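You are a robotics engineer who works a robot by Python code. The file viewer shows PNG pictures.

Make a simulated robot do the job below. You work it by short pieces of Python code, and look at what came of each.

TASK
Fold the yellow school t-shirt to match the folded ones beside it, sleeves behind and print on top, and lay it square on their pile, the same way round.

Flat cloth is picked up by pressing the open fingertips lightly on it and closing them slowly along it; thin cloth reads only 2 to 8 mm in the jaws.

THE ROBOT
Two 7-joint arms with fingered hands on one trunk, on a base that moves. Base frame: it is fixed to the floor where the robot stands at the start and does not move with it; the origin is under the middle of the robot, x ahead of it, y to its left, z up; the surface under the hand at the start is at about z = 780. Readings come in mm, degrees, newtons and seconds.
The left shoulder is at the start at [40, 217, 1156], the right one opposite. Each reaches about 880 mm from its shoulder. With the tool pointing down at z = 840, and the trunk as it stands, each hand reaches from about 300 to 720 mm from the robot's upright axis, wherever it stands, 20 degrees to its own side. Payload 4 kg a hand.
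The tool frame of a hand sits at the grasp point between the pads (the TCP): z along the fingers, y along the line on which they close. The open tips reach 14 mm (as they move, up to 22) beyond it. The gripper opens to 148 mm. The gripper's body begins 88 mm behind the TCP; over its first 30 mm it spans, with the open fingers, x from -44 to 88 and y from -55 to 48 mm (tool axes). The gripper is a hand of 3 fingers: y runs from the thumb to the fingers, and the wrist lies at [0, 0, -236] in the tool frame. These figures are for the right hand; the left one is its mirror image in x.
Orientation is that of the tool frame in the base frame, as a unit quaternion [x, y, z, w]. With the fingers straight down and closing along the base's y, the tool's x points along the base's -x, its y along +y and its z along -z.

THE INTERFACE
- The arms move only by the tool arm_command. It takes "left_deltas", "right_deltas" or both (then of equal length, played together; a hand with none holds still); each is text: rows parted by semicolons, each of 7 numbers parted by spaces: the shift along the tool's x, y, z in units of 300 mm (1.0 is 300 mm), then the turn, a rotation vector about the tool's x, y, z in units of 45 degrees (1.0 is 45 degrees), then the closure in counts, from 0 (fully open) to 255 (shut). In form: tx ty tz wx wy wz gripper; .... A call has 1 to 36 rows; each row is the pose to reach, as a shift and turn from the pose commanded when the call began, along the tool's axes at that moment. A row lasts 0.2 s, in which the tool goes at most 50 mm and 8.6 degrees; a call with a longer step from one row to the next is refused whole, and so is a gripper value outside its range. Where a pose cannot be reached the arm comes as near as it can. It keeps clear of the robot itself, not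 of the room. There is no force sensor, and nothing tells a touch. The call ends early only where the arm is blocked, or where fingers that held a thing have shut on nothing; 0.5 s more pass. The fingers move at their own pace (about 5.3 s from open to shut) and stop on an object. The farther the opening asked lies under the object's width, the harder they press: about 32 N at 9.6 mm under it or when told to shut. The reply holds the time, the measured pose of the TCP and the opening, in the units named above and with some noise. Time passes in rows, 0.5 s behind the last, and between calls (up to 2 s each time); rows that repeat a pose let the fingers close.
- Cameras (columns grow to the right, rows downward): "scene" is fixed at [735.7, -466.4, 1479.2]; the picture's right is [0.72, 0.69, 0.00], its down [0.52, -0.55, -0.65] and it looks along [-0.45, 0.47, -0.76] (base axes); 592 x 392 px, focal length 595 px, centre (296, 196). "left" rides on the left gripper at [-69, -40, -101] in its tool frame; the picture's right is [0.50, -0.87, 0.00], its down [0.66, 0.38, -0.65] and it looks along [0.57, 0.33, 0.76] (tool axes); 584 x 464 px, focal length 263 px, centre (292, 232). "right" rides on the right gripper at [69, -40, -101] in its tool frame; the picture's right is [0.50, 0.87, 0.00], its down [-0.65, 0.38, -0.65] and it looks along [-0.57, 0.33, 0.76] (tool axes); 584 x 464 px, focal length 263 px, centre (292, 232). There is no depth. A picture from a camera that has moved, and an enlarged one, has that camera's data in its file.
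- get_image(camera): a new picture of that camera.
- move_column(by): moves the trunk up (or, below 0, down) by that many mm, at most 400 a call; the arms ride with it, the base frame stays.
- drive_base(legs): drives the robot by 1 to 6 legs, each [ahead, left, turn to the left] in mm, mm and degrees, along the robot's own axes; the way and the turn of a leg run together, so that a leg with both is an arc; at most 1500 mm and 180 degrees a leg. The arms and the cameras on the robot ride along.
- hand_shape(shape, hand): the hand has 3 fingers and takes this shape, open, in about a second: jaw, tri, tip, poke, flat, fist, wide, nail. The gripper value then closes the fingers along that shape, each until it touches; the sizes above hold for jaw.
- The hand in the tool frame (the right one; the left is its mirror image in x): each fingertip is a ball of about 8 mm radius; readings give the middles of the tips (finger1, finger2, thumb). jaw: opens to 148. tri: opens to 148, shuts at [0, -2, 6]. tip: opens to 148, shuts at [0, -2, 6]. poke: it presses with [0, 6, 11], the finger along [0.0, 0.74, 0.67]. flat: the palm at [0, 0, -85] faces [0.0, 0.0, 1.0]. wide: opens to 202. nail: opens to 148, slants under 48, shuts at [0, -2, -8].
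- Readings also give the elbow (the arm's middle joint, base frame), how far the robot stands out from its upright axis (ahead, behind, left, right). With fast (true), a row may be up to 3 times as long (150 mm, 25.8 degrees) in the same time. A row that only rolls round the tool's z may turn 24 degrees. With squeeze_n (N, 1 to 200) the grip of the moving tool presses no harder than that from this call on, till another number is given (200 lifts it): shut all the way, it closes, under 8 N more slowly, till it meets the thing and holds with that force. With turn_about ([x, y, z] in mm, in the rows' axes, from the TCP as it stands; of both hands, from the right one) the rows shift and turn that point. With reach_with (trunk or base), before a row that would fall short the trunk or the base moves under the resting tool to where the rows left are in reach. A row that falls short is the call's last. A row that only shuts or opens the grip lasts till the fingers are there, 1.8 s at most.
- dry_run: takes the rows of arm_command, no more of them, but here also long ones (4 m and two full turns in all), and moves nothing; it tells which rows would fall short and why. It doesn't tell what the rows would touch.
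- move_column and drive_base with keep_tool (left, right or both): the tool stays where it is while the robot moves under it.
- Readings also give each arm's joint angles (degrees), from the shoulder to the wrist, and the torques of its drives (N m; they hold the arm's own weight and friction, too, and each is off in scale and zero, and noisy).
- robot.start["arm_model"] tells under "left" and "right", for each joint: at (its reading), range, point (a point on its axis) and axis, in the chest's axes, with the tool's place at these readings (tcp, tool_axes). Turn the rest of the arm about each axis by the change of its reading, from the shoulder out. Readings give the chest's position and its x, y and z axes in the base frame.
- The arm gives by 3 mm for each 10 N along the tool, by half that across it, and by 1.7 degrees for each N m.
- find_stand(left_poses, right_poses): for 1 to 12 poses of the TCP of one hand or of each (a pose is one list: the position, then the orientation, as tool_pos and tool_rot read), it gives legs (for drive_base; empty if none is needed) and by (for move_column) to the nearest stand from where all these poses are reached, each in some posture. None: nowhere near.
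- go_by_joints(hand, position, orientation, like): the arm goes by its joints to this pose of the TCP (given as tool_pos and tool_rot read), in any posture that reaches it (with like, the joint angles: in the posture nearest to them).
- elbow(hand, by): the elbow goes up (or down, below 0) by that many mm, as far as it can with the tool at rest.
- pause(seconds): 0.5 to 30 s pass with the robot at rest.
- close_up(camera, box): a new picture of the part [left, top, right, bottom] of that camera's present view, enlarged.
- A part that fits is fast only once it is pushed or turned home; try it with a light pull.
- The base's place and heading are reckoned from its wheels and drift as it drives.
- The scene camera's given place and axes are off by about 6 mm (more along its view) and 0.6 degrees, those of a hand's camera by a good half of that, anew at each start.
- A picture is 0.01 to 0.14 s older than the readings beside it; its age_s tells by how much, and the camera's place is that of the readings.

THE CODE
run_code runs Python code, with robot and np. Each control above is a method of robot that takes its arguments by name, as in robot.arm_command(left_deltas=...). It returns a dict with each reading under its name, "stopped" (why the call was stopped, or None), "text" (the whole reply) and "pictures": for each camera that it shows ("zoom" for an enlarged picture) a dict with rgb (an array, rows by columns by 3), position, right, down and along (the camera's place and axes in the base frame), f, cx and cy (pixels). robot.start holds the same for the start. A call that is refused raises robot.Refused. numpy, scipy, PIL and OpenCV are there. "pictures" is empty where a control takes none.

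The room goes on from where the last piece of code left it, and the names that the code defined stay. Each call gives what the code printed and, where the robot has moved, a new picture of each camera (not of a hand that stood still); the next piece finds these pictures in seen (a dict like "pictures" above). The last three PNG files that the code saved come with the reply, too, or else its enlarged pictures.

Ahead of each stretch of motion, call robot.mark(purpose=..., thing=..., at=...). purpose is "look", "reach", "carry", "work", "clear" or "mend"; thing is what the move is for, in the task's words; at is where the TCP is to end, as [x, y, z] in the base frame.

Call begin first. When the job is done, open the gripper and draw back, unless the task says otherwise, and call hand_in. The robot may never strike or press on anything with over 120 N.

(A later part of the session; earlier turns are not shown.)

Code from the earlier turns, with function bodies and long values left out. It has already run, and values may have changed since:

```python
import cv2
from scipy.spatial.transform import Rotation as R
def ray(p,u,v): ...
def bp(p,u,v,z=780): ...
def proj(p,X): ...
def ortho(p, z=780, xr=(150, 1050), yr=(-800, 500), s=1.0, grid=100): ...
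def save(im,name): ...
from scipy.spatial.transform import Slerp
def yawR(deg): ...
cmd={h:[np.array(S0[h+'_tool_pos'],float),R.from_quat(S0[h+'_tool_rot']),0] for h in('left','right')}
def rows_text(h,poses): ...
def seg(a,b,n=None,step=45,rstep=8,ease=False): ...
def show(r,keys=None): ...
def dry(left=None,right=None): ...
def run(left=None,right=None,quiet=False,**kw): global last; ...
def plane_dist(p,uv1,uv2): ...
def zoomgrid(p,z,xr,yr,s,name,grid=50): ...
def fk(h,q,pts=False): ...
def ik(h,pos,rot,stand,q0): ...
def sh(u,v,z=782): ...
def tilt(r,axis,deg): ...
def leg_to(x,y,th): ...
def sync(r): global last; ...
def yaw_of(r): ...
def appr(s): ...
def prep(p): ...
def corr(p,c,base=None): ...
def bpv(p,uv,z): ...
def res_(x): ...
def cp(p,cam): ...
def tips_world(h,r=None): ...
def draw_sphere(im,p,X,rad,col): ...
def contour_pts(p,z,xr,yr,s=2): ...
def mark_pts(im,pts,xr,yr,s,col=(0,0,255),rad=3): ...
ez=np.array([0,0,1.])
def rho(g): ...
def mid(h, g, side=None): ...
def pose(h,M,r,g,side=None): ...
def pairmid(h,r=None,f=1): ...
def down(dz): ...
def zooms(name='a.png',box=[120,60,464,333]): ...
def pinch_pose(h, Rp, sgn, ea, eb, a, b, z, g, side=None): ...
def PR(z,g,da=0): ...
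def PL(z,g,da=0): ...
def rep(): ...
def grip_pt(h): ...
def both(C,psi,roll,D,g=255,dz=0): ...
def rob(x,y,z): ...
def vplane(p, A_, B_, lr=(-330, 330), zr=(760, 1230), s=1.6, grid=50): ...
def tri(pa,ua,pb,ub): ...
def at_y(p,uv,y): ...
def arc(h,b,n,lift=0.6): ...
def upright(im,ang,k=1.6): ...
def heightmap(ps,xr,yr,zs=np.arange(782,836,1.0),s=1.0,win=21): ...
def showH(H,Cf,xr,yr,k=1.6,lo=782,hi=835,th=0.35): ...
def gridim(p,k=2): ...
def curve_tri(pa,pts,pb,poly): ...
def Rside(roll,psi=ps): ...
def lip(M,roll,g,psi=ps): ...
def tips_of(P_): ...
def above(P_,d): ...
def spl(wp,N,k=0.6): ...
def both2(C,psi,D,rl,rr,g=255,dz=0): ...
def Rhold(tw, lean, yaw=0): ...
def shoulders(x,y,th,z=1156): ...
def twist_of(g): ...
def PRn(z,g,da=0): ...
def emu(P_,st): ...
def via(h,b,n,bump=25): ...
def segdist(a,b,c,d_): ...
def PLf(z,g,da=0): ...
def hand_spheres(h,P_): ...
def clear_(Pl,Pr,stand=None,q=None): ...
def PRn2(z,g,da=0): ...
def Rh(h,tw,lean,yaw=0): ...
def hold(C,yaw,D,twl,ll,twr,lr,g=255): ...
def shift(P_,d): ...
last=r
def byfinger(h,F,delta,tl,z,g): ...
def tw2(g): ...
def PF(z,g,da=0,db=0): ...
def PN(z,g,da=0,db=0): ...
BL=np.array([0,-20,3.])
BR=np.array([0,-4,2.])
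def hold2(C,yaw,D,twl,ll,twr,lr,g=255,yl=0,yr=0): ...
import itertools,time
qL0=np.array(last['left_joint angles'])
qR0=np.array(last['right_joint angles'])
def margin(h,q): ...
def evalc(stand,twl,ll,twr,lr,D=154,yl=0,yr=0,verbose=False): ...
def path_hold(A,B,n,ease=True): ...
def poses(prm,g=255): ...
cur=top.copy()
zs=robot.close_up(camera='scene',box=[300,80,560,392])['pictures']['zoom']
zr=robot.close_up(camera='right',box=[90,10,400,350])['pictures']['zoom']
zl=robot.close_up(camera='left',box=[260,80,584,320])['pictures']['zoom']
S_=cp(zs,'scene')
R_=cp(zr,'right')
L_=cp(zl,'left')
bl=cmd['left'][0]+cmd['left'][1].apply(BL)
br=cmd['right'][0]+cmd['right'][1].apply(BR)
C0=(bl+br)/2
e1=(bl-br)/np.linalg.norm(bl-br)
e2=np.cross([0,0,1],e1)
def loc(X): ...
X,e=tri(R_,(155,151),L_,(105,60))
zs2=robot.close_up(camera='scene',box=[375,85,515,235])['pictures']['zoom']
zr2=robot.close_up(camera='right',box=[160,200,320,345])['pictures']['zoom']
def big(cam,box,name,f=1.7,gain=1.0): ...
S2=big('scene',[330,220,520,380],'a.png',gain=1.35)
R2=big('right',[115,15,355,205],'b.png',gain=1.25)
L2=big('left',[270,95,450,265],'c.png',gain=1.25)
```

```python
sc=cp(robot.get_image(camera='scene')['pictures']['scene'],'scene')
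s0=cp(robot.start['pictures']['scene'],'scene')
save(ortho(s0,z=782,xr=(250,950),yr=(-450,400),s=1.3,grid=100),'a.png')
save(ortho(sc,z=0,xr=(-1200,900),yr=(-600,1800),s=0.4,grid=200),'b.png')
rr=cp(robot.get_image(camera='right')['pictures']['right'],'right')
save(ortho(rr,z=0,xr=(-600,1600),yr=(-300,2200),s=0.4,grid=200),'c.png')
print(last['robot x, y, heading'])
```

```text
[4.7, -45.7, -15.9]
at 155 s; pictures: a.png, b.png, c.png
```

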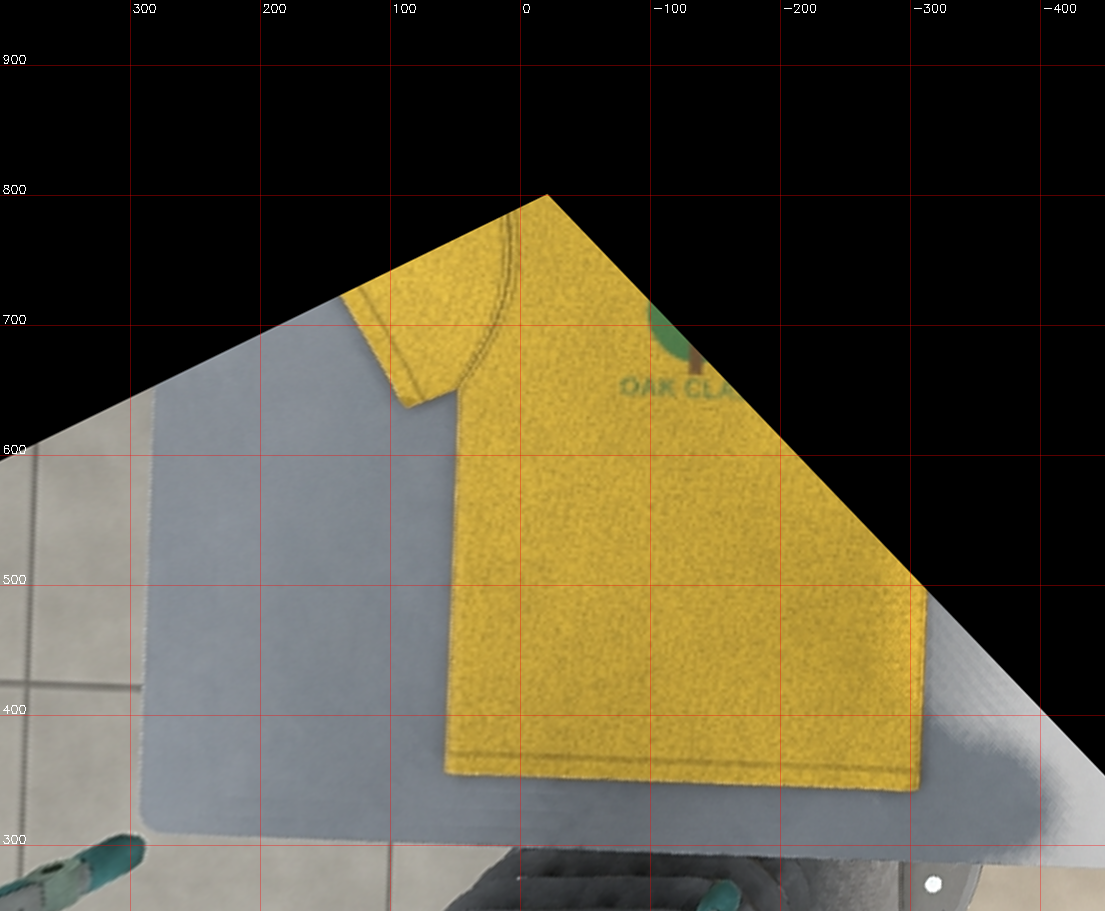

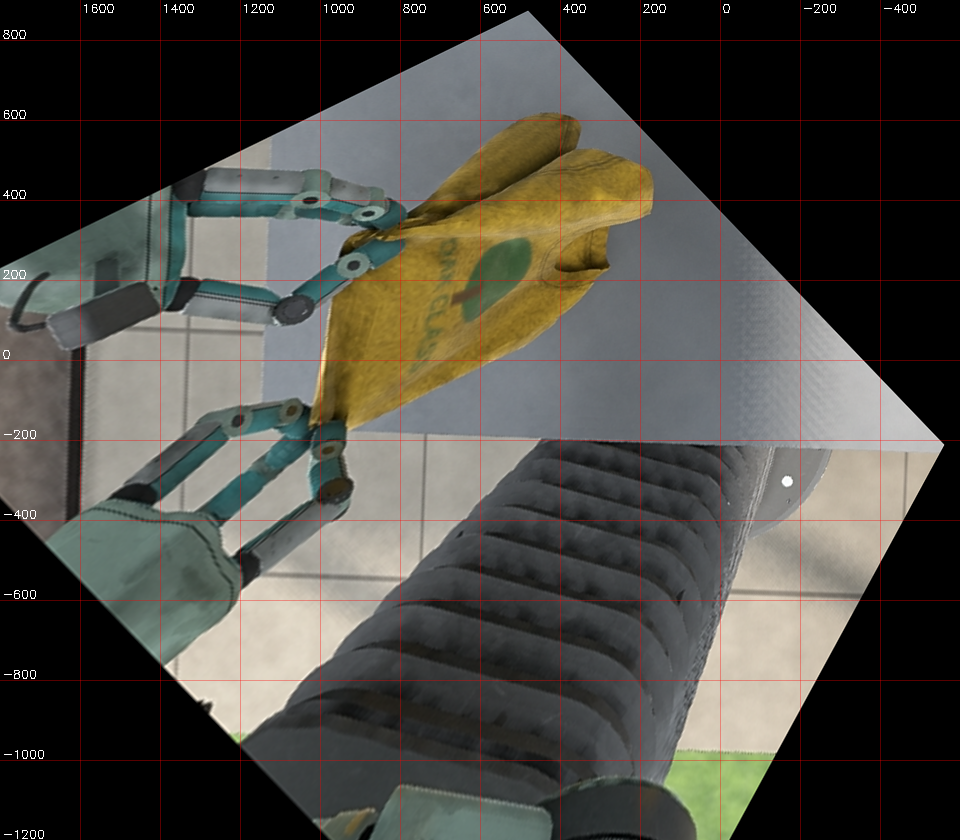

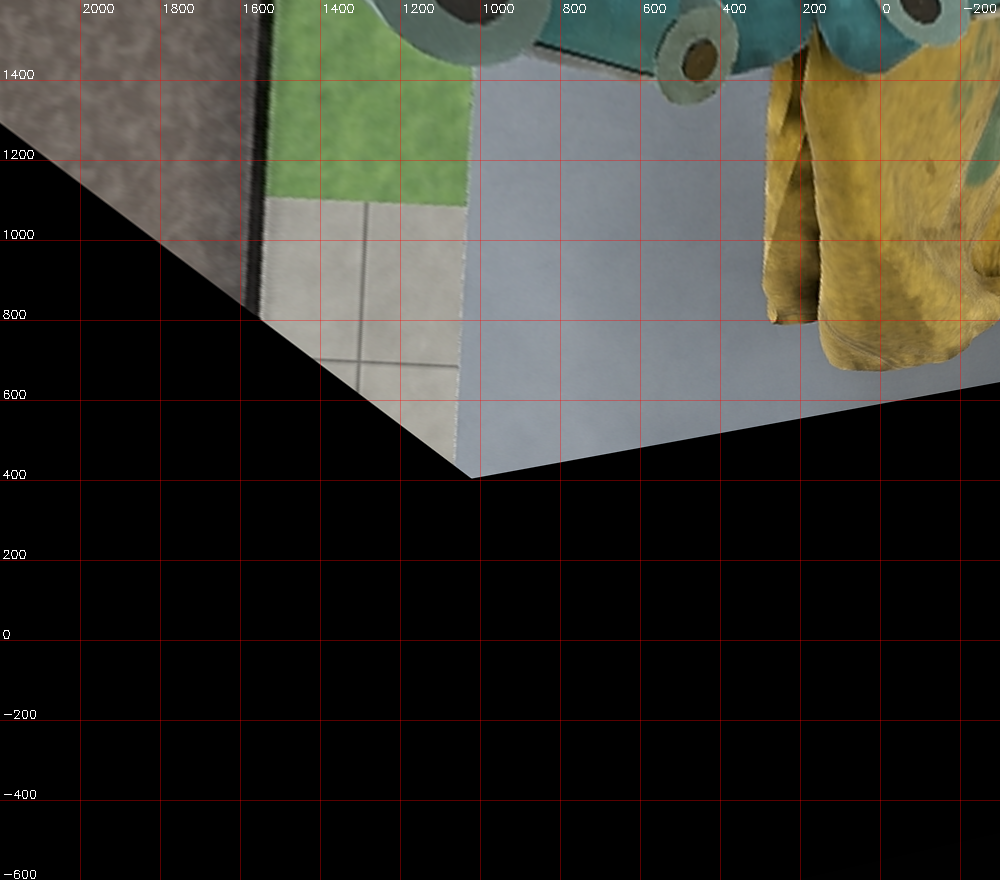

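```python
def Rp(h,pitch,az,roll):
    # hand pointing toward -y, pitched from vertical by pitch; az turns it about z (positive: points toward +x); roll about own axis
    base=yawR(-60 if h=='left' else 60)
    return R.from_euler('z',az,degrees=True)*R.from_euler('x',-pitch,degrees=True)*R.from_euler('z',roll,degrees=True)*base
def ikm(h,pos,rot,stand,seeds):
    best=None
    for q0 in seeds:
        q,e,K=ik(h,pos,rot,stand,np.array(q0,float)); m=margin(h,q).min()
        sc_=(e>1,-min(m,20)) if e<=1 else (True,e)
        if best is None or sc_<best[0]: best=(sc_,q,e,K)
    return best[1:]
sdL=[qL0,[60,20,-60,90,-60,60,-60]]; sdR=[qR0,[60,0,-70,60,-120,90,60]]
t0=time.time()
for stand in[(0,560,-20,1156),(0,640,-35,1156),(60,700,-45,1156),(150,760,-60,1156),(300,820,-75,1156)]:
    for pitch,az in[(65,0),(65,20)]:
        out=[]
        for h,x,sd in(('left',600,sdL),('right',440,sdR)):
            rot=Rp(h,pitch,az,0); q,e,K=ikm(h,np.array([x,300,790.]),rot,stand,sd); out.append((q.round().astype(int).tolist(),round(e,1),K[1].round().astype(int).tolist()))
        print(stand,pitch,az,out)
print(time.time()-t0)
```

```text
(0, 560, -20, 1156) 65 0 [([57, 16, -73, 53, -64, 41, -148], np.float64(0.0), [425, 717, 969]), ([83, -20, -144, 67, -143, 127, 57], np.float64(0.0), [325, 362, 1094])]
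(0, 560, -20, 1156) 65 20 [([72, 20, -113, 74, -39, -13, -109], np.float64(0.0), [458, 727, 1039]), ([87, -17, -146, 88, -153, 120, 66], np.float64(0.0), [328, 345, 1118])]
(0, 640, -35, 1156) 65 0 [([55, 27, -71, 60, -66, 29, -135], np.float64(0.0), [469, 747, 969]), ([78, -23, -137, 55, -160, 125, 42], np.float64(0.0), [261, 391, 1066])]
(0, 640, -35, 1156) 65 20 [([73, 27, -115, 77, -24, -24, -113], np.float64(0.0), [502, 729, 1049]), ([86, -19, -144, 80, -162, 113, 57], np.float64(0.0), [264, 361, 1109])]
(60, 700, -45, 1156) 65 0 [([64, 36, -98, 77, -61, -2, -104], np.float64(0.0), [576, 760, 1019]), ([82, -23, -142, 67, -158, 118, 50], np.float64(0.0), [277, 404, 1089])]
(60, 700, -45, 1156) 65 20 [([72, 31, -114, 88, -8, -41, -117], np.float64(0.0), [578, 726, 1047]), ([89, -20, -147, 88, -164, 107, 62], np.float64(5.3), [273, 379, 1126])]
(150, 760, -60, 1156) 65 0 [([71, 44, -114, 95, -22, -33, -116], np.float64(0.0), [692, 720, 1054]), ([85, -23, -142, 79, -164, 113, 54], np.float64(3.0), [285, 415, 1104])]
(150, 760, -60, 1156) 65 20 [([64, 39, -105, 101, 4, -65, -118], np.float64(0.0), [671, 702, 1018]), ([93, -22, -147, 93, -164, 98, 63], np.float64(32.8), [281, 404, 1153])]
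(300, 820, -75, 1156) 65 0 [([62, 43, -106, 109, 0, -65, -120], np.float64(0.0), [805, 654, 1016]), ([93, -21, -147, 94, -164, 102, 64], np.float64(27.4), [330, 438, 1148])]
(300, 820, -75, 1156) 65 20 [([37, 32, -71, 109, 8, -90, -132], np.float64(0.0), [738, 684, 904]), ([100, -18, -147, 101, -164, 86, 63], np.float64(80.4), [315, 429, 1192])]
2.9464545249938965
at 155 s; pictures: none, as the robot has not moved
```

```python
def curve(wp,N,k=0.6):
    wp=np.array(wp,float); t=np.r_[0,np.cumsum(np.linalg.norm(np.diff(wp[:,:3],axis=0),axis=1))]
    from scipy.interpolate import PchipInterpolator as PC
    cs=PC(t,wp); u=np.arange(1,N+1)/N; s_=k*u+(1-k)*(0.5-0.5*np.cos(np.pi*u)); return cs(t[-1]*s_)
wpA=[cur,[535,-200,1058,-10,151,10,38,6,-8,1,1],[520,-335,1030,0,151,10,40,5,-8,0,0]]
wpB=[wpA[-1],[520,-300,1004,0,151,10,38,5,-8,0,0],[520,-200,985,0,151,8,32,4,-8,0,0],[520,-110,925,0,151,6,24,2,-8,0,0],[520,-45,855,0,151,4,16,0,-8,0,0],[520,-5,815,0,151,3,10,0,-8,0,0]]
prm=np.vstack([curve(wpA,10),curve(wpB,22)])
L,Rr=poses(prm)
q={'left':np.array(last['left_joint angles']),'right':np.array(last['right_joint angles'])}
print([clear_(a,b,(4.7,-45.7,-15.9,1156),q) for a,b in list(zip(L,Rr))[::3]],q)
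print(max(np.linalg.norm(a[0]-b[0]) for a,b in zip(L[:-1],L[1:])))
_=dry(L,Rr)
```

```text
[56, 54, 53, 52, 52, 53, 53, 54, 55, 56, 57] {'left': array([  96.3 ,   35.38, -121.26,   84.97,  -94.69,   60.66, -105.67]), 'right': array([  73.51,   -4.99,  -87.5 ,   84.49, -135.81,  101.91,  131.15]), 'lefte': np.float64(0.0001060176174367425), 'righte': np.float64(0.00024686354808917506)}
27.57221982754237
every row is in reach
left fingertips at the last pose, as now bent (base frame): [[605.0, -6.0, 816.0], [600.0, 1.0, 814.0], [588.0, -11.0, 816.0]]
right fingertips at the last pose, as now bent (base frame): [[439.0, 1.0, 818.0], [449.0, 1.0, 817.0], [444.0, -14.0, 814.0]]
at 155 s; pictures: scene
```

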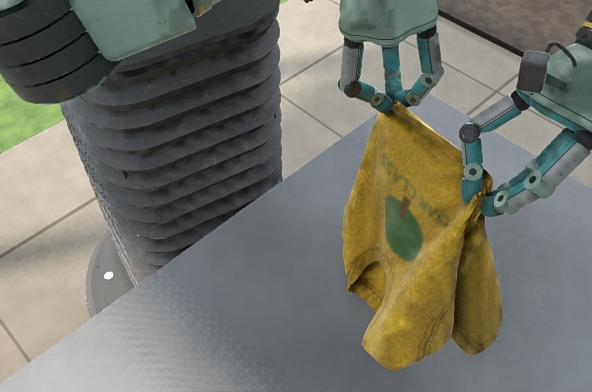

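```python
robot.mark(purpose='mend',thing='yellow t-shirt (lay it back on the table, flaps swung open)',at=[float(x) for x in L[-1][0].round()])
r=run(L,Rr); cur=prm[-1].copy()
sc=cp(r['pictures']['scene'],'scene'); lp=cp(r['pictures']['left'],'left'); rp=cp(r['pictures']['right'],'right')
kw=dict(z=805,xr=(330,720),yr=(-330,80),s=1.3,grid=50)
save(np.hstack([ortho(p,**kw) for p in(sc,lp,rp)]),'a.png')
```

```text
time_s 161.5
left_tool_pos [612.4, 3.9, 817.3]
left_tool_rot [0.494, 0.865, -0.062, 0.066]
left_gripper_width 20.1
left_joint angles [98.5, 34.9, -125.0, 86.7, -93.8, 58.7, -103.5]
right_tool_pos [444.0, -2.7, 817.8]
right_tool_rot [0.001, 0.998, 0.071, 0.0]
right_gripper_width 20.5
right_joint angles [73.8, -5.4, -88.8, 85.4, -135.4, 100.5, 133.6]
chest position [12.8, -44.0, 1154.8]
Traceback (most recent call last):
  File "code91", line 4, in <module>
    sc=cp(r['pictures']['scene'],'scene'); lp=cp(r['pictures']['left'],'left'); rp=cp(r['pictures']['right'],'right')
          ~~~~~~~~~~~~~^^^^^^^^^
KeyError: 'scene'
at 162 s; pictures: scene, right, left
```

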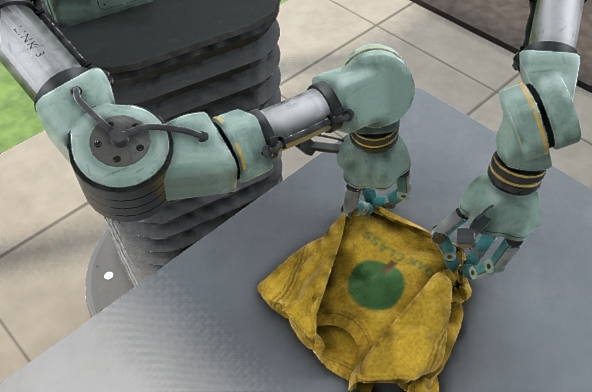

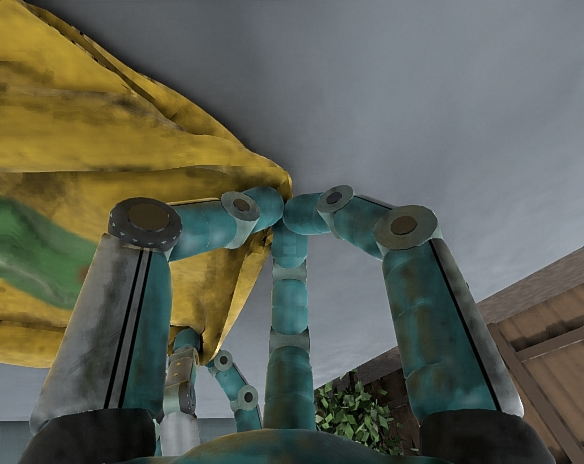

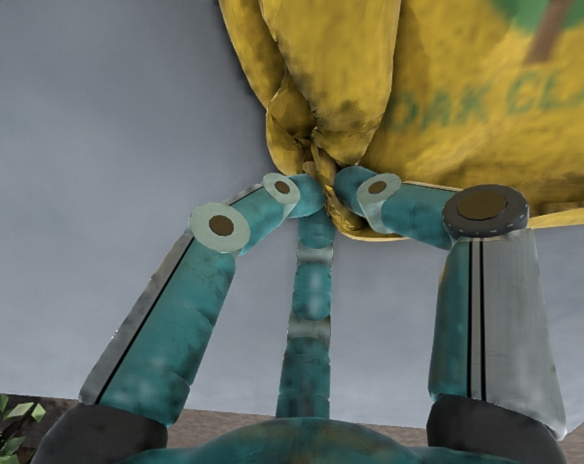

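```python
sc=cp(seen['scene'],'scene')
S2=big('scene',[245,200,485,392],'b.png',f=2.0,gain=1.35)
save(ortho(S2,z=805,xr=(330,720),yr=(-330,80),s=2.2,grid=50),'a.png')
```

```text
at 162 s; pictures: b.png, a.png
```

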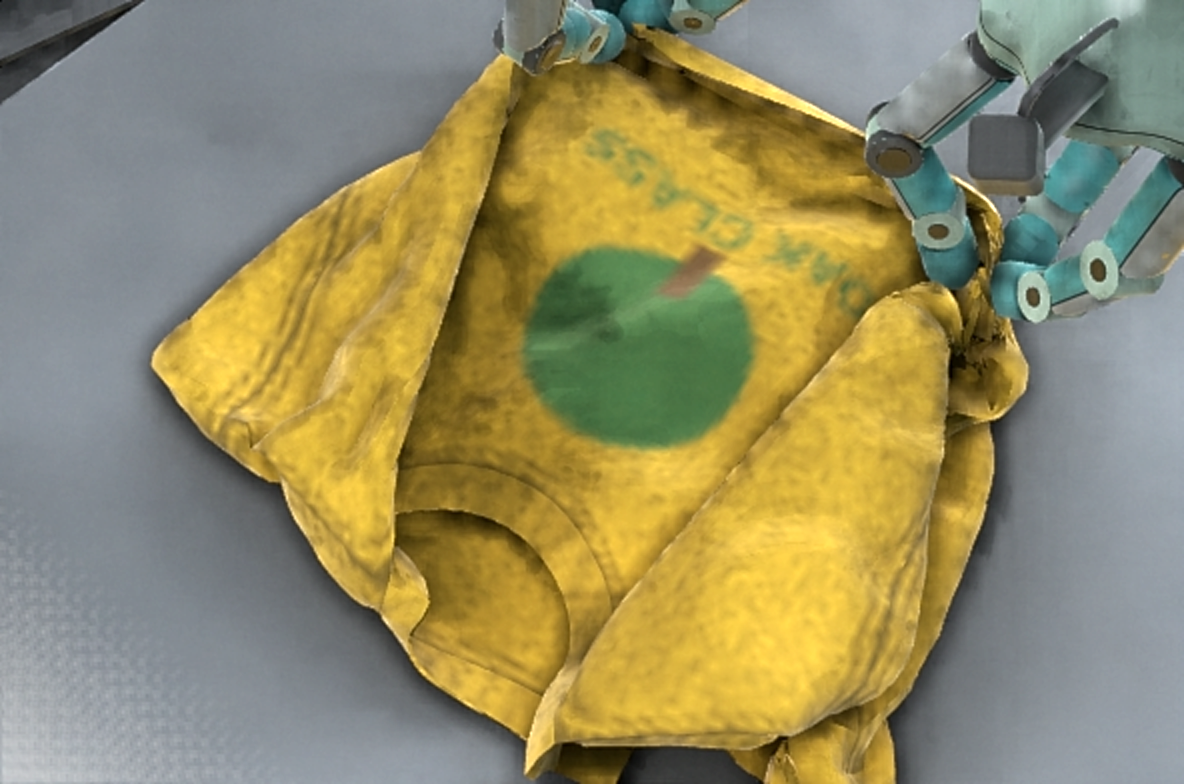

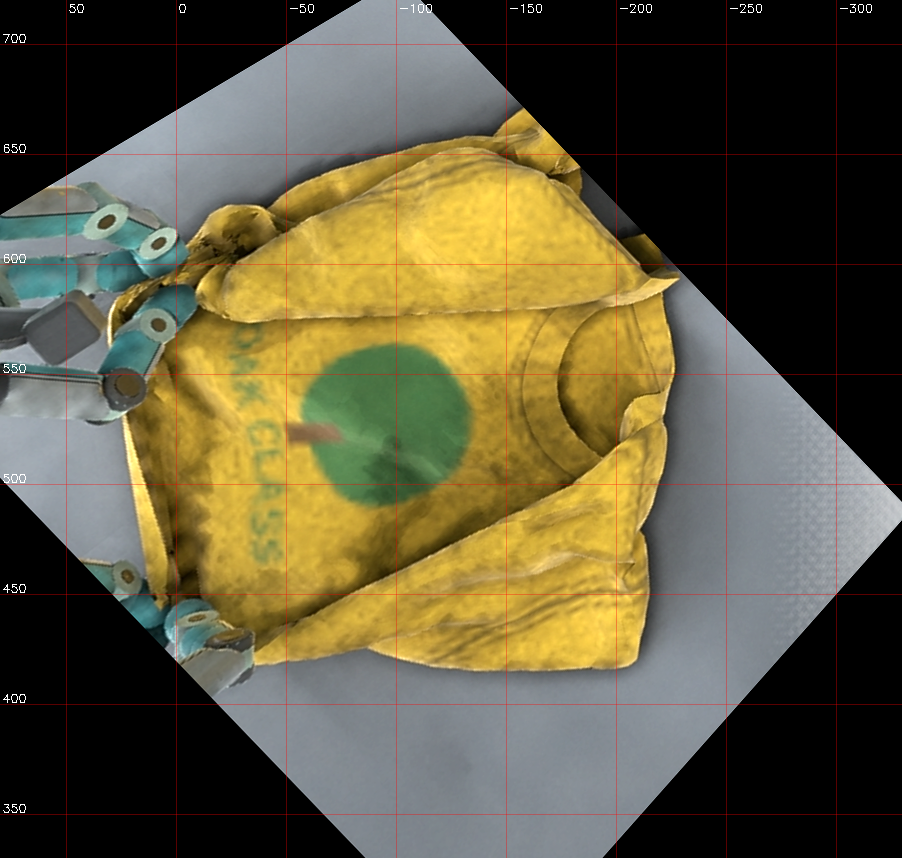

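```python
print([ (g,round(rho(g),1)) for g in(255,230,215,200,180,158,140,120,100)])
L=[];Rr=[]
for h,out,tgt in(('left',L,[np.array([622,-200,905.]),tilt(yawR(-60),[1,0,0],-8),150]),('right',Rr,[np.array([468,-212,900.]),yawR(0),150])):
    p0,r0,_=cmd[h]
    out+= [[p0+ez*d,r0,g] for d,g in((0,235),(0,215),(1,200),(5,190),(16,182),(34,174))]
    a=out[-1]; s=seg(a,tgt,n=9,ease=True)
    for i,p in enumerate(s): p[0]=p[0]+ez*28*np.sin(np.pi*(i+1)/9)**0.8*(1 if i<8 else 0)
    out+=s
print([clear_(a,b) for a,b in zip(L,Rr)])
robot.mark(purpose='mend',thing='yellow t-shirt shoulders (let go of the half fold, reach for the shoulders)',at=[622,-200,905])
r=run(L,Rr)
```

```text
[(255, 8.0), (230, 15.0), (215, 19.3), (200, 23.7), (180, 29.5), (158, 35.8), (140, 41.1), (120, 46.9), (100, 52.7)]
[55, 53, 50, 48, 47, 46, 45, 44, 43, 41, 39, 38, 36, 36, 36]
time_s 166.2
left_tool_pos [621.9, -201.1, 905.2]
left_tool_rot [0.5, 0.863, -0.06, 0.037]
left_gripper_width 60.0
left_joint angles [99.7, 4.1, -118.1, 53.5, -83.9, 79.8, -114.7]
right_tool_pos [467.8, -213.0, 899.7]
right_tool_rot [0.001, 1.0, 0.002, 0.0]
right_gripper_width 59.7
right_joint angles [87.0, 18.2, -88.8, 96.1, -128.5, 109.8, 116.6]
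chest position [12.7, -46.1, 1155.4]
at 166 s; pictures: scene, right, left
```

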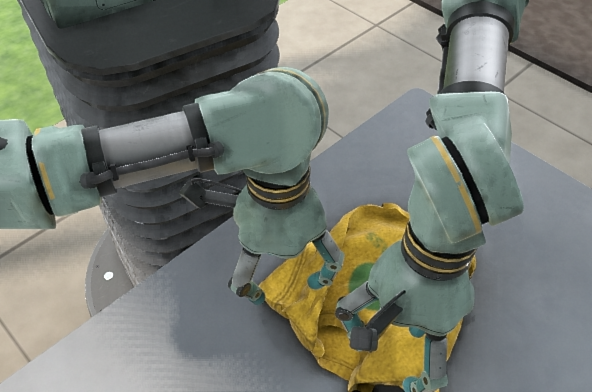

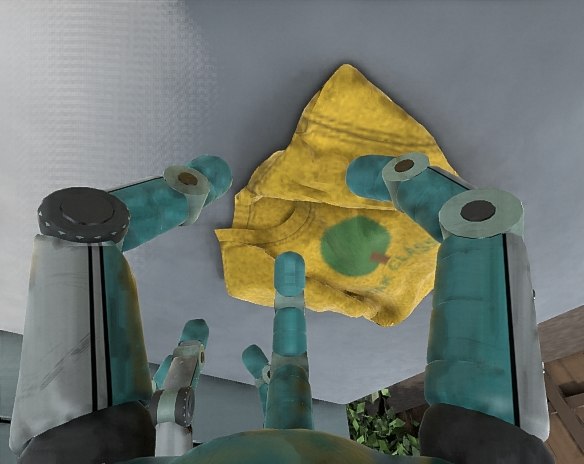

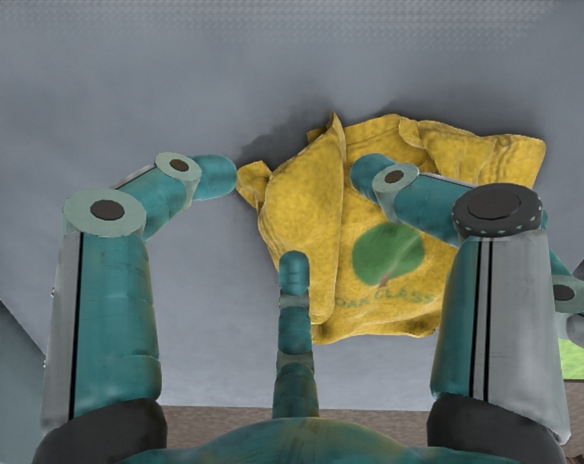

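```python
S1=S2
L2=big('left',[225,85,425,245],'a.png',f=1.9,gain=1.2)
L3=big('left',[370,85,560,235],'b.png',f=1.9,gain=1.2)
R2=big('right',[205,55,425,310],'c.png',f=2.2,gain=1.1)
```

```text
at 166 s; pictures: a.png, b.png, c.png
```

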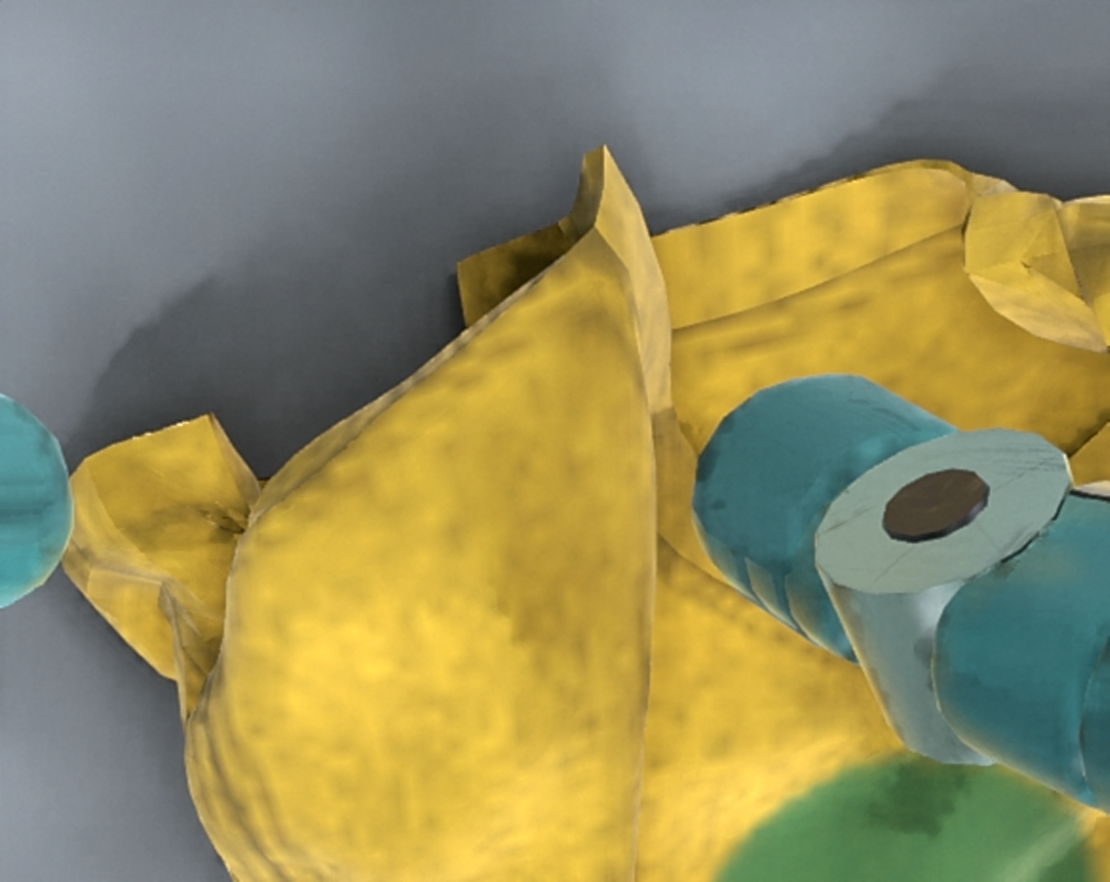

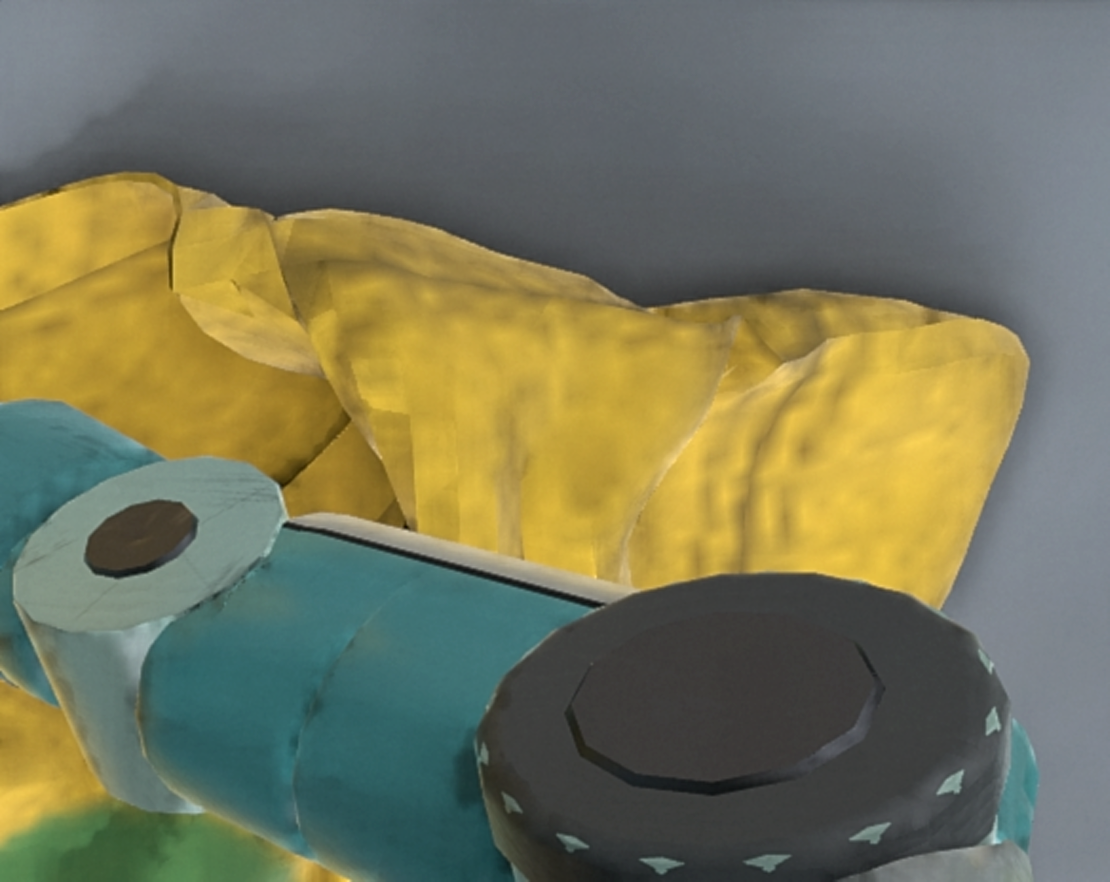

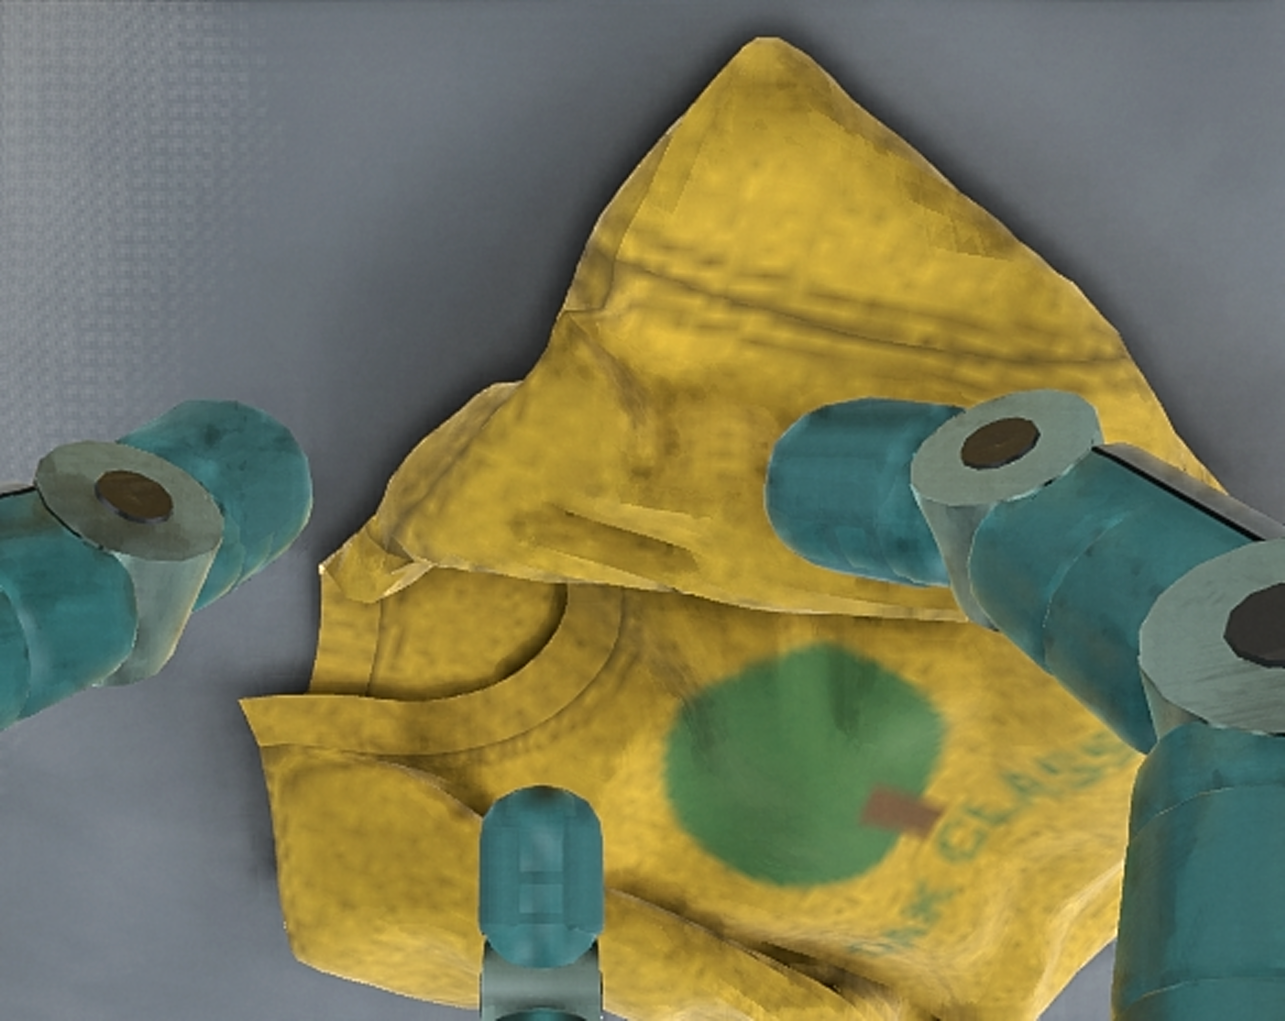

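```python
def trin(obs):
    A=np.zeros((3,3)); b=np.zeros(3)
    for p,u in obs:
        d=ray(p,*u); d=d/np.linalg.norm(d); M=np.eye(3)-np.outer(d,d); A+=M; b+=M@np.array(p['position'])
    X=np.linalg.solve(A,b); e=[]
    for p,u in obs:
        d=ray(p,*u); d=d/np.linalg.norm(d); v=X-p['position']; e.append(round(float(np.linalg.norm(v-(v@d)*d)),1))
    return X.round(1),e
for nm,obs in [('far tip',[(L2,(605,147)),(R2,(242,700)),(S1,(528,775))]),
 ('far collar seam',[(L2,(597,228)),(R2,(261,744)),(S1,(556,738))]),
 ('far shoulder bend',[(R2,(295,957)),(S1,(700,746))]),
 ('near ridge end',[(L3,(738,318)),(R2,(567,312)),(S1,(255,448))]),
 ('near corner',[(L3,(1020,345)),(R2,(765,40)),(S1,(155,360))]),
 ('near collar seam',[(L3,(278,218)),(R2,(375,520)),(S1,(385,605))]),
 ('near pleat',[(L3,(300,315)),(R2,(432,562)),(S1,(395,548))]),
 ('near armhole top',[(L3,(800,360)),(R2,(612,262)),(S1,(235,418))]),
 ('trunk top',[(R2,(868,805)),(S1,(668,292))]),
 ]: print(nm,*trin(obs))
```

```text
far tip [ 590.9 -228.5  796.4] [2.3, 1.5, 3.8]
far collar seam [ 592.4 -219.9  807.7] [2.3, 2.4, 4.6]
far shoulder bend [ 629.2 -196.2  835.3] [3.6, 3.6]
near ridge end [ 463.  -209.   802.9] [1.6, 1.2, 2.8]
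near corner [ 410.4 -201.5  788.4] [1.5, 0.8, 1.9]
near collar seam [ 525.7 -220.2  797.7] [2.9, 2.4, 5.1]
near pleat [ 521.7 -208.5  808.3] [4.4, 0.7, 4.7]
near armhole top [ 451.2 -205.   801.9] [0.4, 2.4, 2.1]
trunk top [526.7 -81.8 816.6] [1.8, 1.8]
at 166 s; pictures: none, as the robot has not moved
```

```python
lp=cp(robot.close_up(camera='left',box=[225,85,560,350])['pictures']['zoom'],'left')
xr=(395,685); yr=(-245,-100)
H,Cf=heightmap([S1,R2,lp,L2,L3],xr,yr,zs=np.arange(782,856,1.0),win=17)
imH=showH(H,Cf,xr,yr,k=3.0,hi=855,th=0.4)
# true ortho from the left camera
Xs=np.arange(xr[1],xr[0],-1.); Ys=np.arange(yr[1],yr[0],-1.)
o1=ortho(S1,805,xr,yr,3.0,50); o2=ortho(lp,805,xr,yr,3.0,50)
save(np.hstack([imH,o1,o2]),'a.png')
```

```text
at 166 s; pictures: a.png
```

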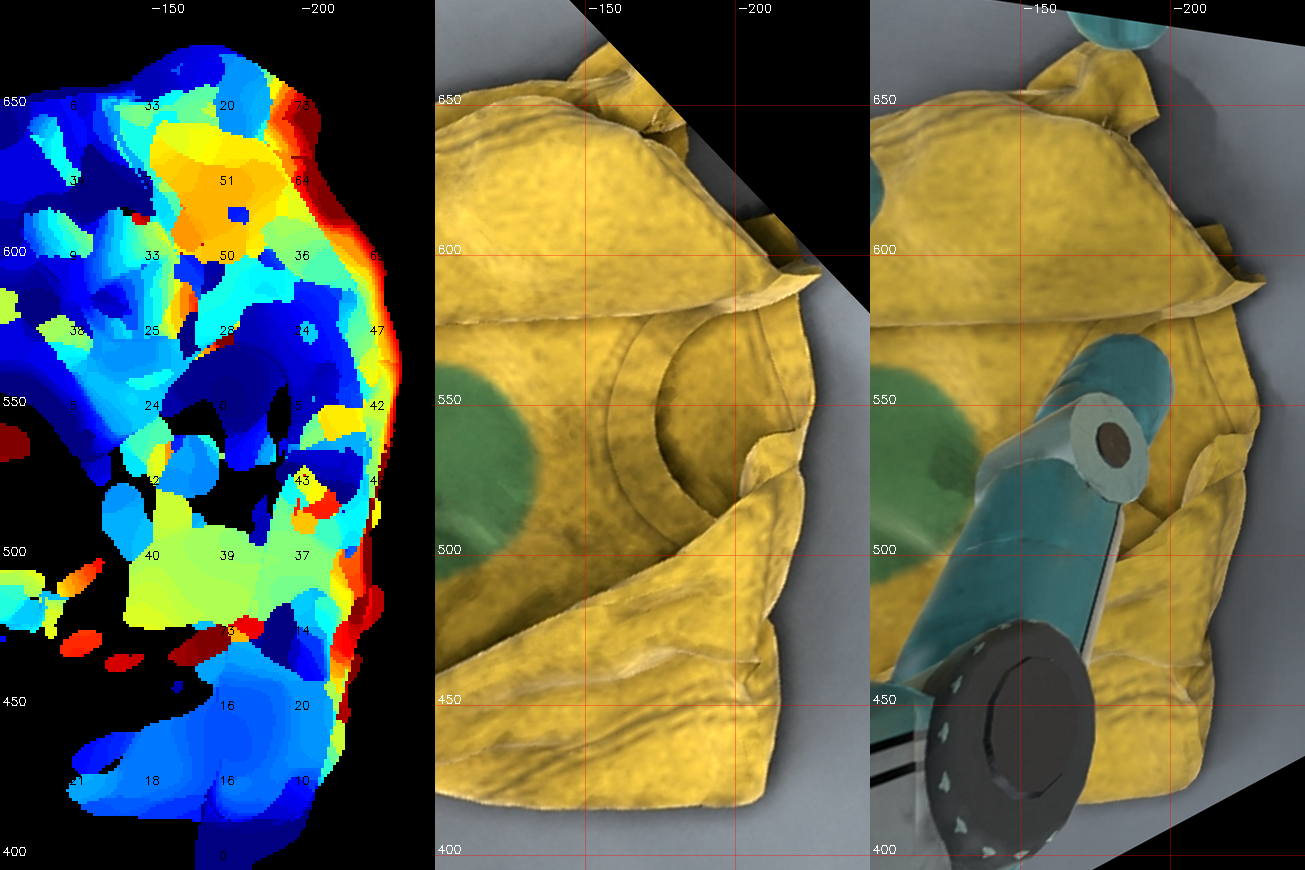

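```python
stand=(4.7,-45.7,-15.9,1156)
for yl,yr_,twl,twr in[(0,0,0,0),(0,0,-6,4),(10,-10,-6,4),(-15,0,-6,0),(15,0,-6,4),(-20,10,-5,4)]:
    Pl=[np.array([623,-186,821.]),tilt(yawR(yl),[0,1,0],-twl),150]; Pr=[np.array([484,-205,801.]),tilt(yawR(yr_),[0,1,0],-twr),158]
    q={'left':np.array(last['left_joint angles']),'right':np.array(last['right_joint angles'])}
    print(yl,yr_,twl,twr,clear_(Pl,Pr,stand,q),q['left'].round(),round(q['lefte'],1),q['right'].round(),tips_of(Pl).tolist(),tips_of(Pr).tolist())
Pl=[np.array([623,-184,821.]),tilt(yawR(0),[0,1,0],6),146]; Pr=[np.array([484,-204,801.]),tilt(yawR(0),[0,1,0],-3),158]
ims=[]
for p in(S1,lp):
    im=p['rgb'].copy()
    for P_ in(Pl,Pr):
        for X in list(tips_of(P_))+[P_[0]-ez*6]:
            uv,w=proj(p,X); cv2.circle(im,(int(uv[0]),int(uv[1])),int(8*p['f']/w),(255,0,0),1)
    ims.append(cv2.resize(im,None,fx=700/im.shape[0],fy=700/im.shape[0]))
save(np.hstack(ims),'a.png')
```

```text
0 0 0 0 15 [  90.   -4. -124.   38.  -85.   83.  -62.] 0.0 [  77.   14.  -92.   85. -133.  101.  115.] [[590.0, -167.0, 815.0], [656.0, -167.0, 815.0], [623.0, -224.0, 815.0]] [[453.0, -187.0, 795.0], [515.0, -187.0, 795.0], [484.0, -241.0, 795.0]]
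0 0 -6 4 23 [  83.  -12. -124.   11.  -86.   99.  -84.] 2.6 [  76.   16.  -92.   90. -137.   99.  119.] [[589.0, -167.0, 818.0], [655.0, -167.0, 812.0], [622.0, -224.0, 815.0]] [[453.0, -187.0, 793.0], [515.0, -187.0, 797.0], [484.0, -241.0, 795.0]]
10 -10 -6 4 15 [  83.  -12. -124.   11.  -85.   99.  -74.] 2.7 [  75.   16.  -90.   90. -139.  101.  128.] [[587.0, -173.0, 819.0], [651.0, -161.0, 812.0], [629.0, -224.0, 814.0]] [[457.0, -182.0, 793.0], [518.0, -193.0, 797.0], [478.0, -240.0, 795.0]]
-15 0 -6 0 26 [  83.  -12. -124.   11.  -86.   99.  -99.] 2.6 [  77.   14.  -92.   85. -133.  101.  115.] [[596.0, -159.0, 818.0], [659.0, -176.0, 811.0], [613.0, -223.0, 816.0]] [[453.0, -187.0, 795.0], [515.0, -187.0, 795.0], [484.0, -241.0, 795.0]]
15 0 -6 4 14 [  83.  -12. -124.   11.  -85.   99.  -69.] 2.7 [  76.   16.  -92.   90. -137.   99.  119.] [[586.0, -176.0, 819.0], [649.0, -159.0, 812.0], [632.0, -223.0, 814.0]] [[453.0, -187.0, 793.0], [515.0, -187.0, 797.0], [484.0, -241.0, 795.0]]
-20 10 -5 4 40 [  84.  -11. -124.   14.  -86.   97. -101.] 0.0 [  77.   16.  -94.   90. -135.   97.  110.] [[598.0, -157.0, 817.0], [660.0, -179.0, 812.0], [609.0, -222.0, 816.0]] [[451.0, -193.0, 793.0], [512.0, -182.0, 797.0], [491.0, -240.0, 795.0]]
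at 166 s; pictures: a.png
```

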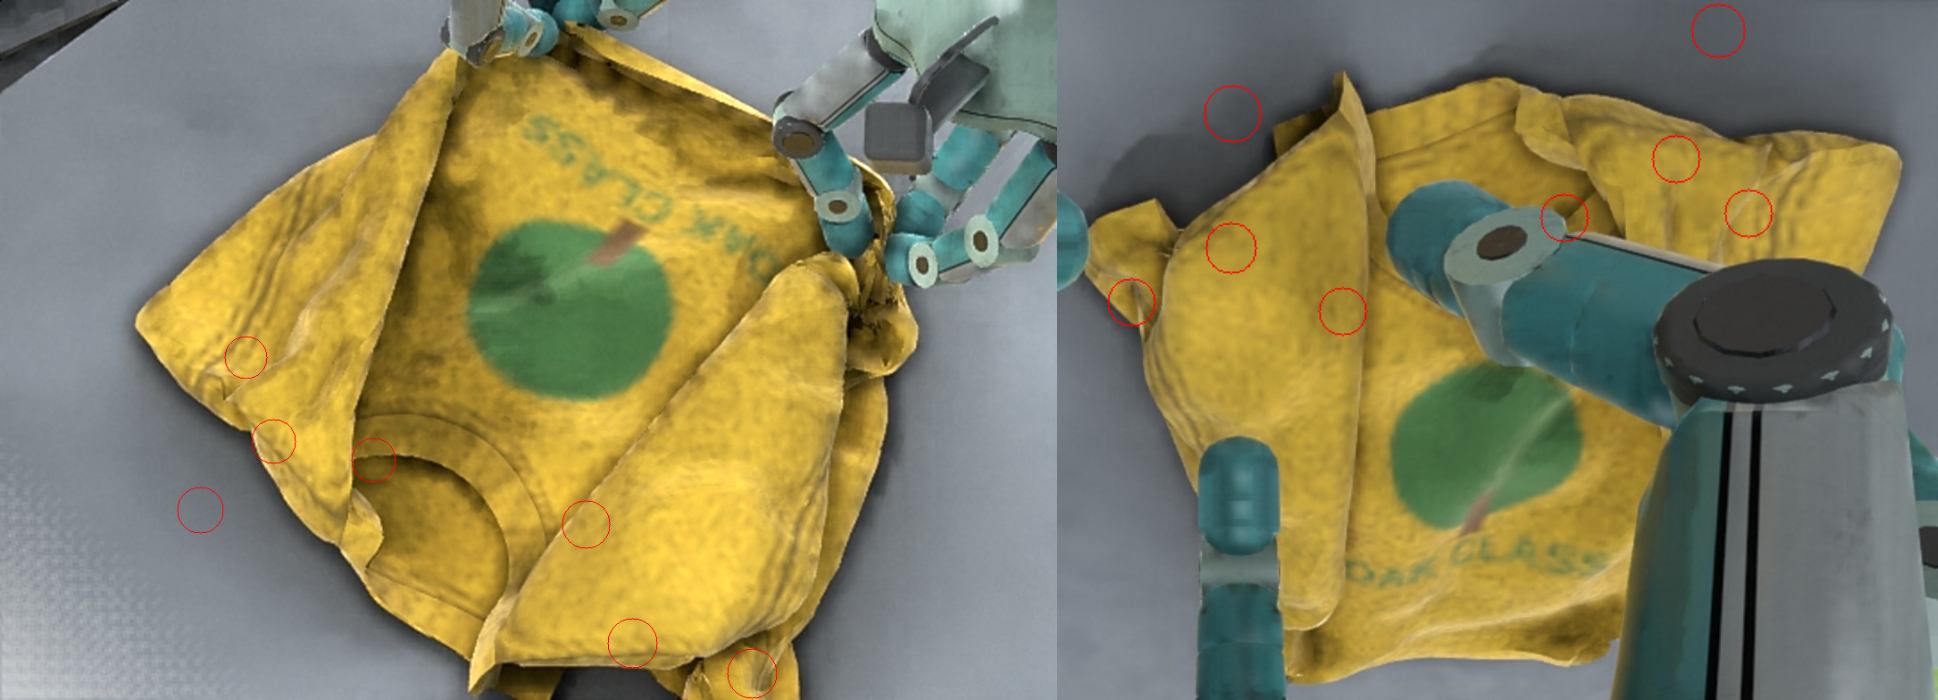

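```python
Pl=[np.array([623,-185,825.]),tilt(yawR(-8),[1,0,0],-4),146]; Pr=[np.array([484,-204,801.]),tilt(yawR(3),[0,1,0],-3),158]
L=seg(cmd['left'],Pl,n=11,ease=True); Rr=seg(cmd['right'],Pr,n=11,ease=True)
# turn the left hand first, while it is still high
sl=Slerp([0,1],R.concatenate([cmd['left'][1],Pl[1]]))
for i,p in enumerate(L): p[1]=sl(min(1,(i+1)/7))
print([clear_(a,b) for a,b in zip(L,Rr)])
robot.mark(purpose='reach',thing='yellow t-shirt shoulders',at=[623,-185,825])
r=run(L,Rr); rep()
```

```text
[44, 51, 57, 50, 41, 32, 25, 25, 25, 25, 25]
time_s 169.0
left_tool_pos [622.8, -186.0, 824.9]
left_tool_rot [0.07, 0.997, -0.033, 0.002]
left_gripper_width 61.9
left_joint angles [92.3, 1.6, -121.9, 48.3, -85.4, 76.7, -63.2]
right_tool_pos [483.4, -205.0, 800.6]
right_tool_rot [-0.024, 0.999, 0.0, 0.023]
right_gripper_width 56.6
right_joint angles [77.0, 15.8, -92.4, 90.5, -135.8, 99.6, 116.6]
chest position [12.6, -46.2, 1155.4]
left cmd [ 623. -185.  825.] meas [622.8, -186.0, 824.9] 
 [[ 658.96 -170.65  817.55]
 [ 591.2  -161.99  817.32]
 [ 617.15 -224.98  820.27]]
right cmd [ 484. -204.  801.] meas [483.4, -205.0, 800.6] 
 [[ 450.44 -187.87  793.4 ]
 [ 514.64 -185.68  796.35]
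 [ 485.26 -241.76  794.34]]
at 169 s; pictures: scene, right, left
```

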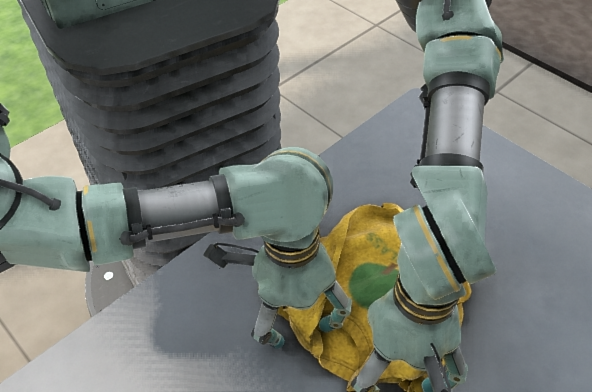

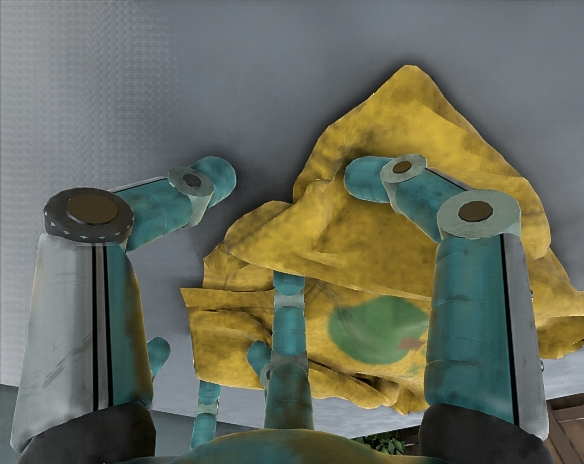

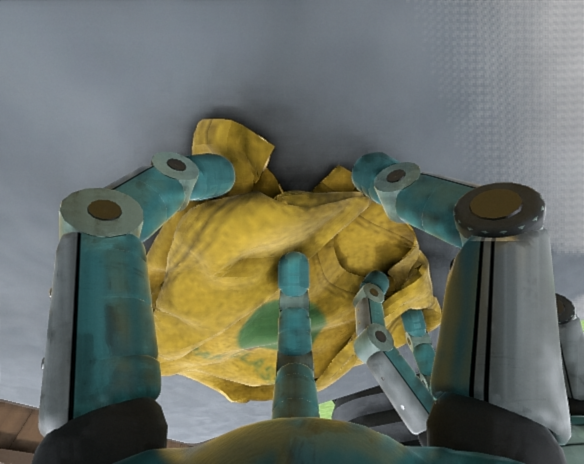

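```python
L=[[cmd['left'][0],cmd['left'][1],g] for g in np.linspace(156,255,11)]+[[cmd['left'][0],cmd['left'][1],255]]*2
Rr=[[cmd['right'][0],cmd['right'][1],g] for g in np.linspace(166,255,11)]+[[cmd['right'][0],cmd['right'][1],255]]*2
L+=seg(L[-1],shift(L[-1],np.array([2,8,42.])),n=5,ease=True); Rr+=seg(Rr[-1],shift(Rr[-1],np.array([-8,22,62.])),n=5,ease=True)
robot.mark(purpose='work',thing='yellow t-shirt shoulders (pinch and start to open the half fold)',at=[625,-177,867])
r=run(L,Rr); rep(); print(last['left_fingertips'],last['right_fingertips'])
```

```text
time_s 174.1
left_tool_pos [625.3, -178.0, 866.9]
left_tool_rot [0.071, 0.997, -0.034, 0.002]
left_gripper_width 21.3
left_joint angles [97.0, 3.8, -121.4, 52.2, -84.9, 79.6, -63.4]
right_tool_pos [476.0, -183.0, 862.2]
right_tool_rot [-0.024, 0.999, 0.0, 0.023]
right_gripper_width 20.1
right_joint angles [83.0, 14.2, -90.4, 94.9, -133.0, 105.6, 118.7]
chest position [12.8, -46.1, 1155.3]
left cmd [ 625. -177.  867.] meas [625.3, -178.0, 866.9] 
 [[ 633.84 -176.29  865.47]
 [ 616.32 -174.45  865.96]
 [ 624.22 -189.88  865.61]]
right cmd [ 476. -182.  863.] meas [476.0, -183.0, 862.2] 
 [[ 469.   -179.83  860.68]
 [ 485.39 -178.35  860.13]
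 [ 475.91 -193.82  860.18]]
[[-8.2, 3.0, 1.3], [9.4, 2.3, 0.7], [-0.6, -11.8, 2.1]] [[6.9, 3.5, 1.2], [-9.5, 4.2, 2.5], [0.7, -10.8, 2.0]]
at 174 s; pictures: scene, right, left
```

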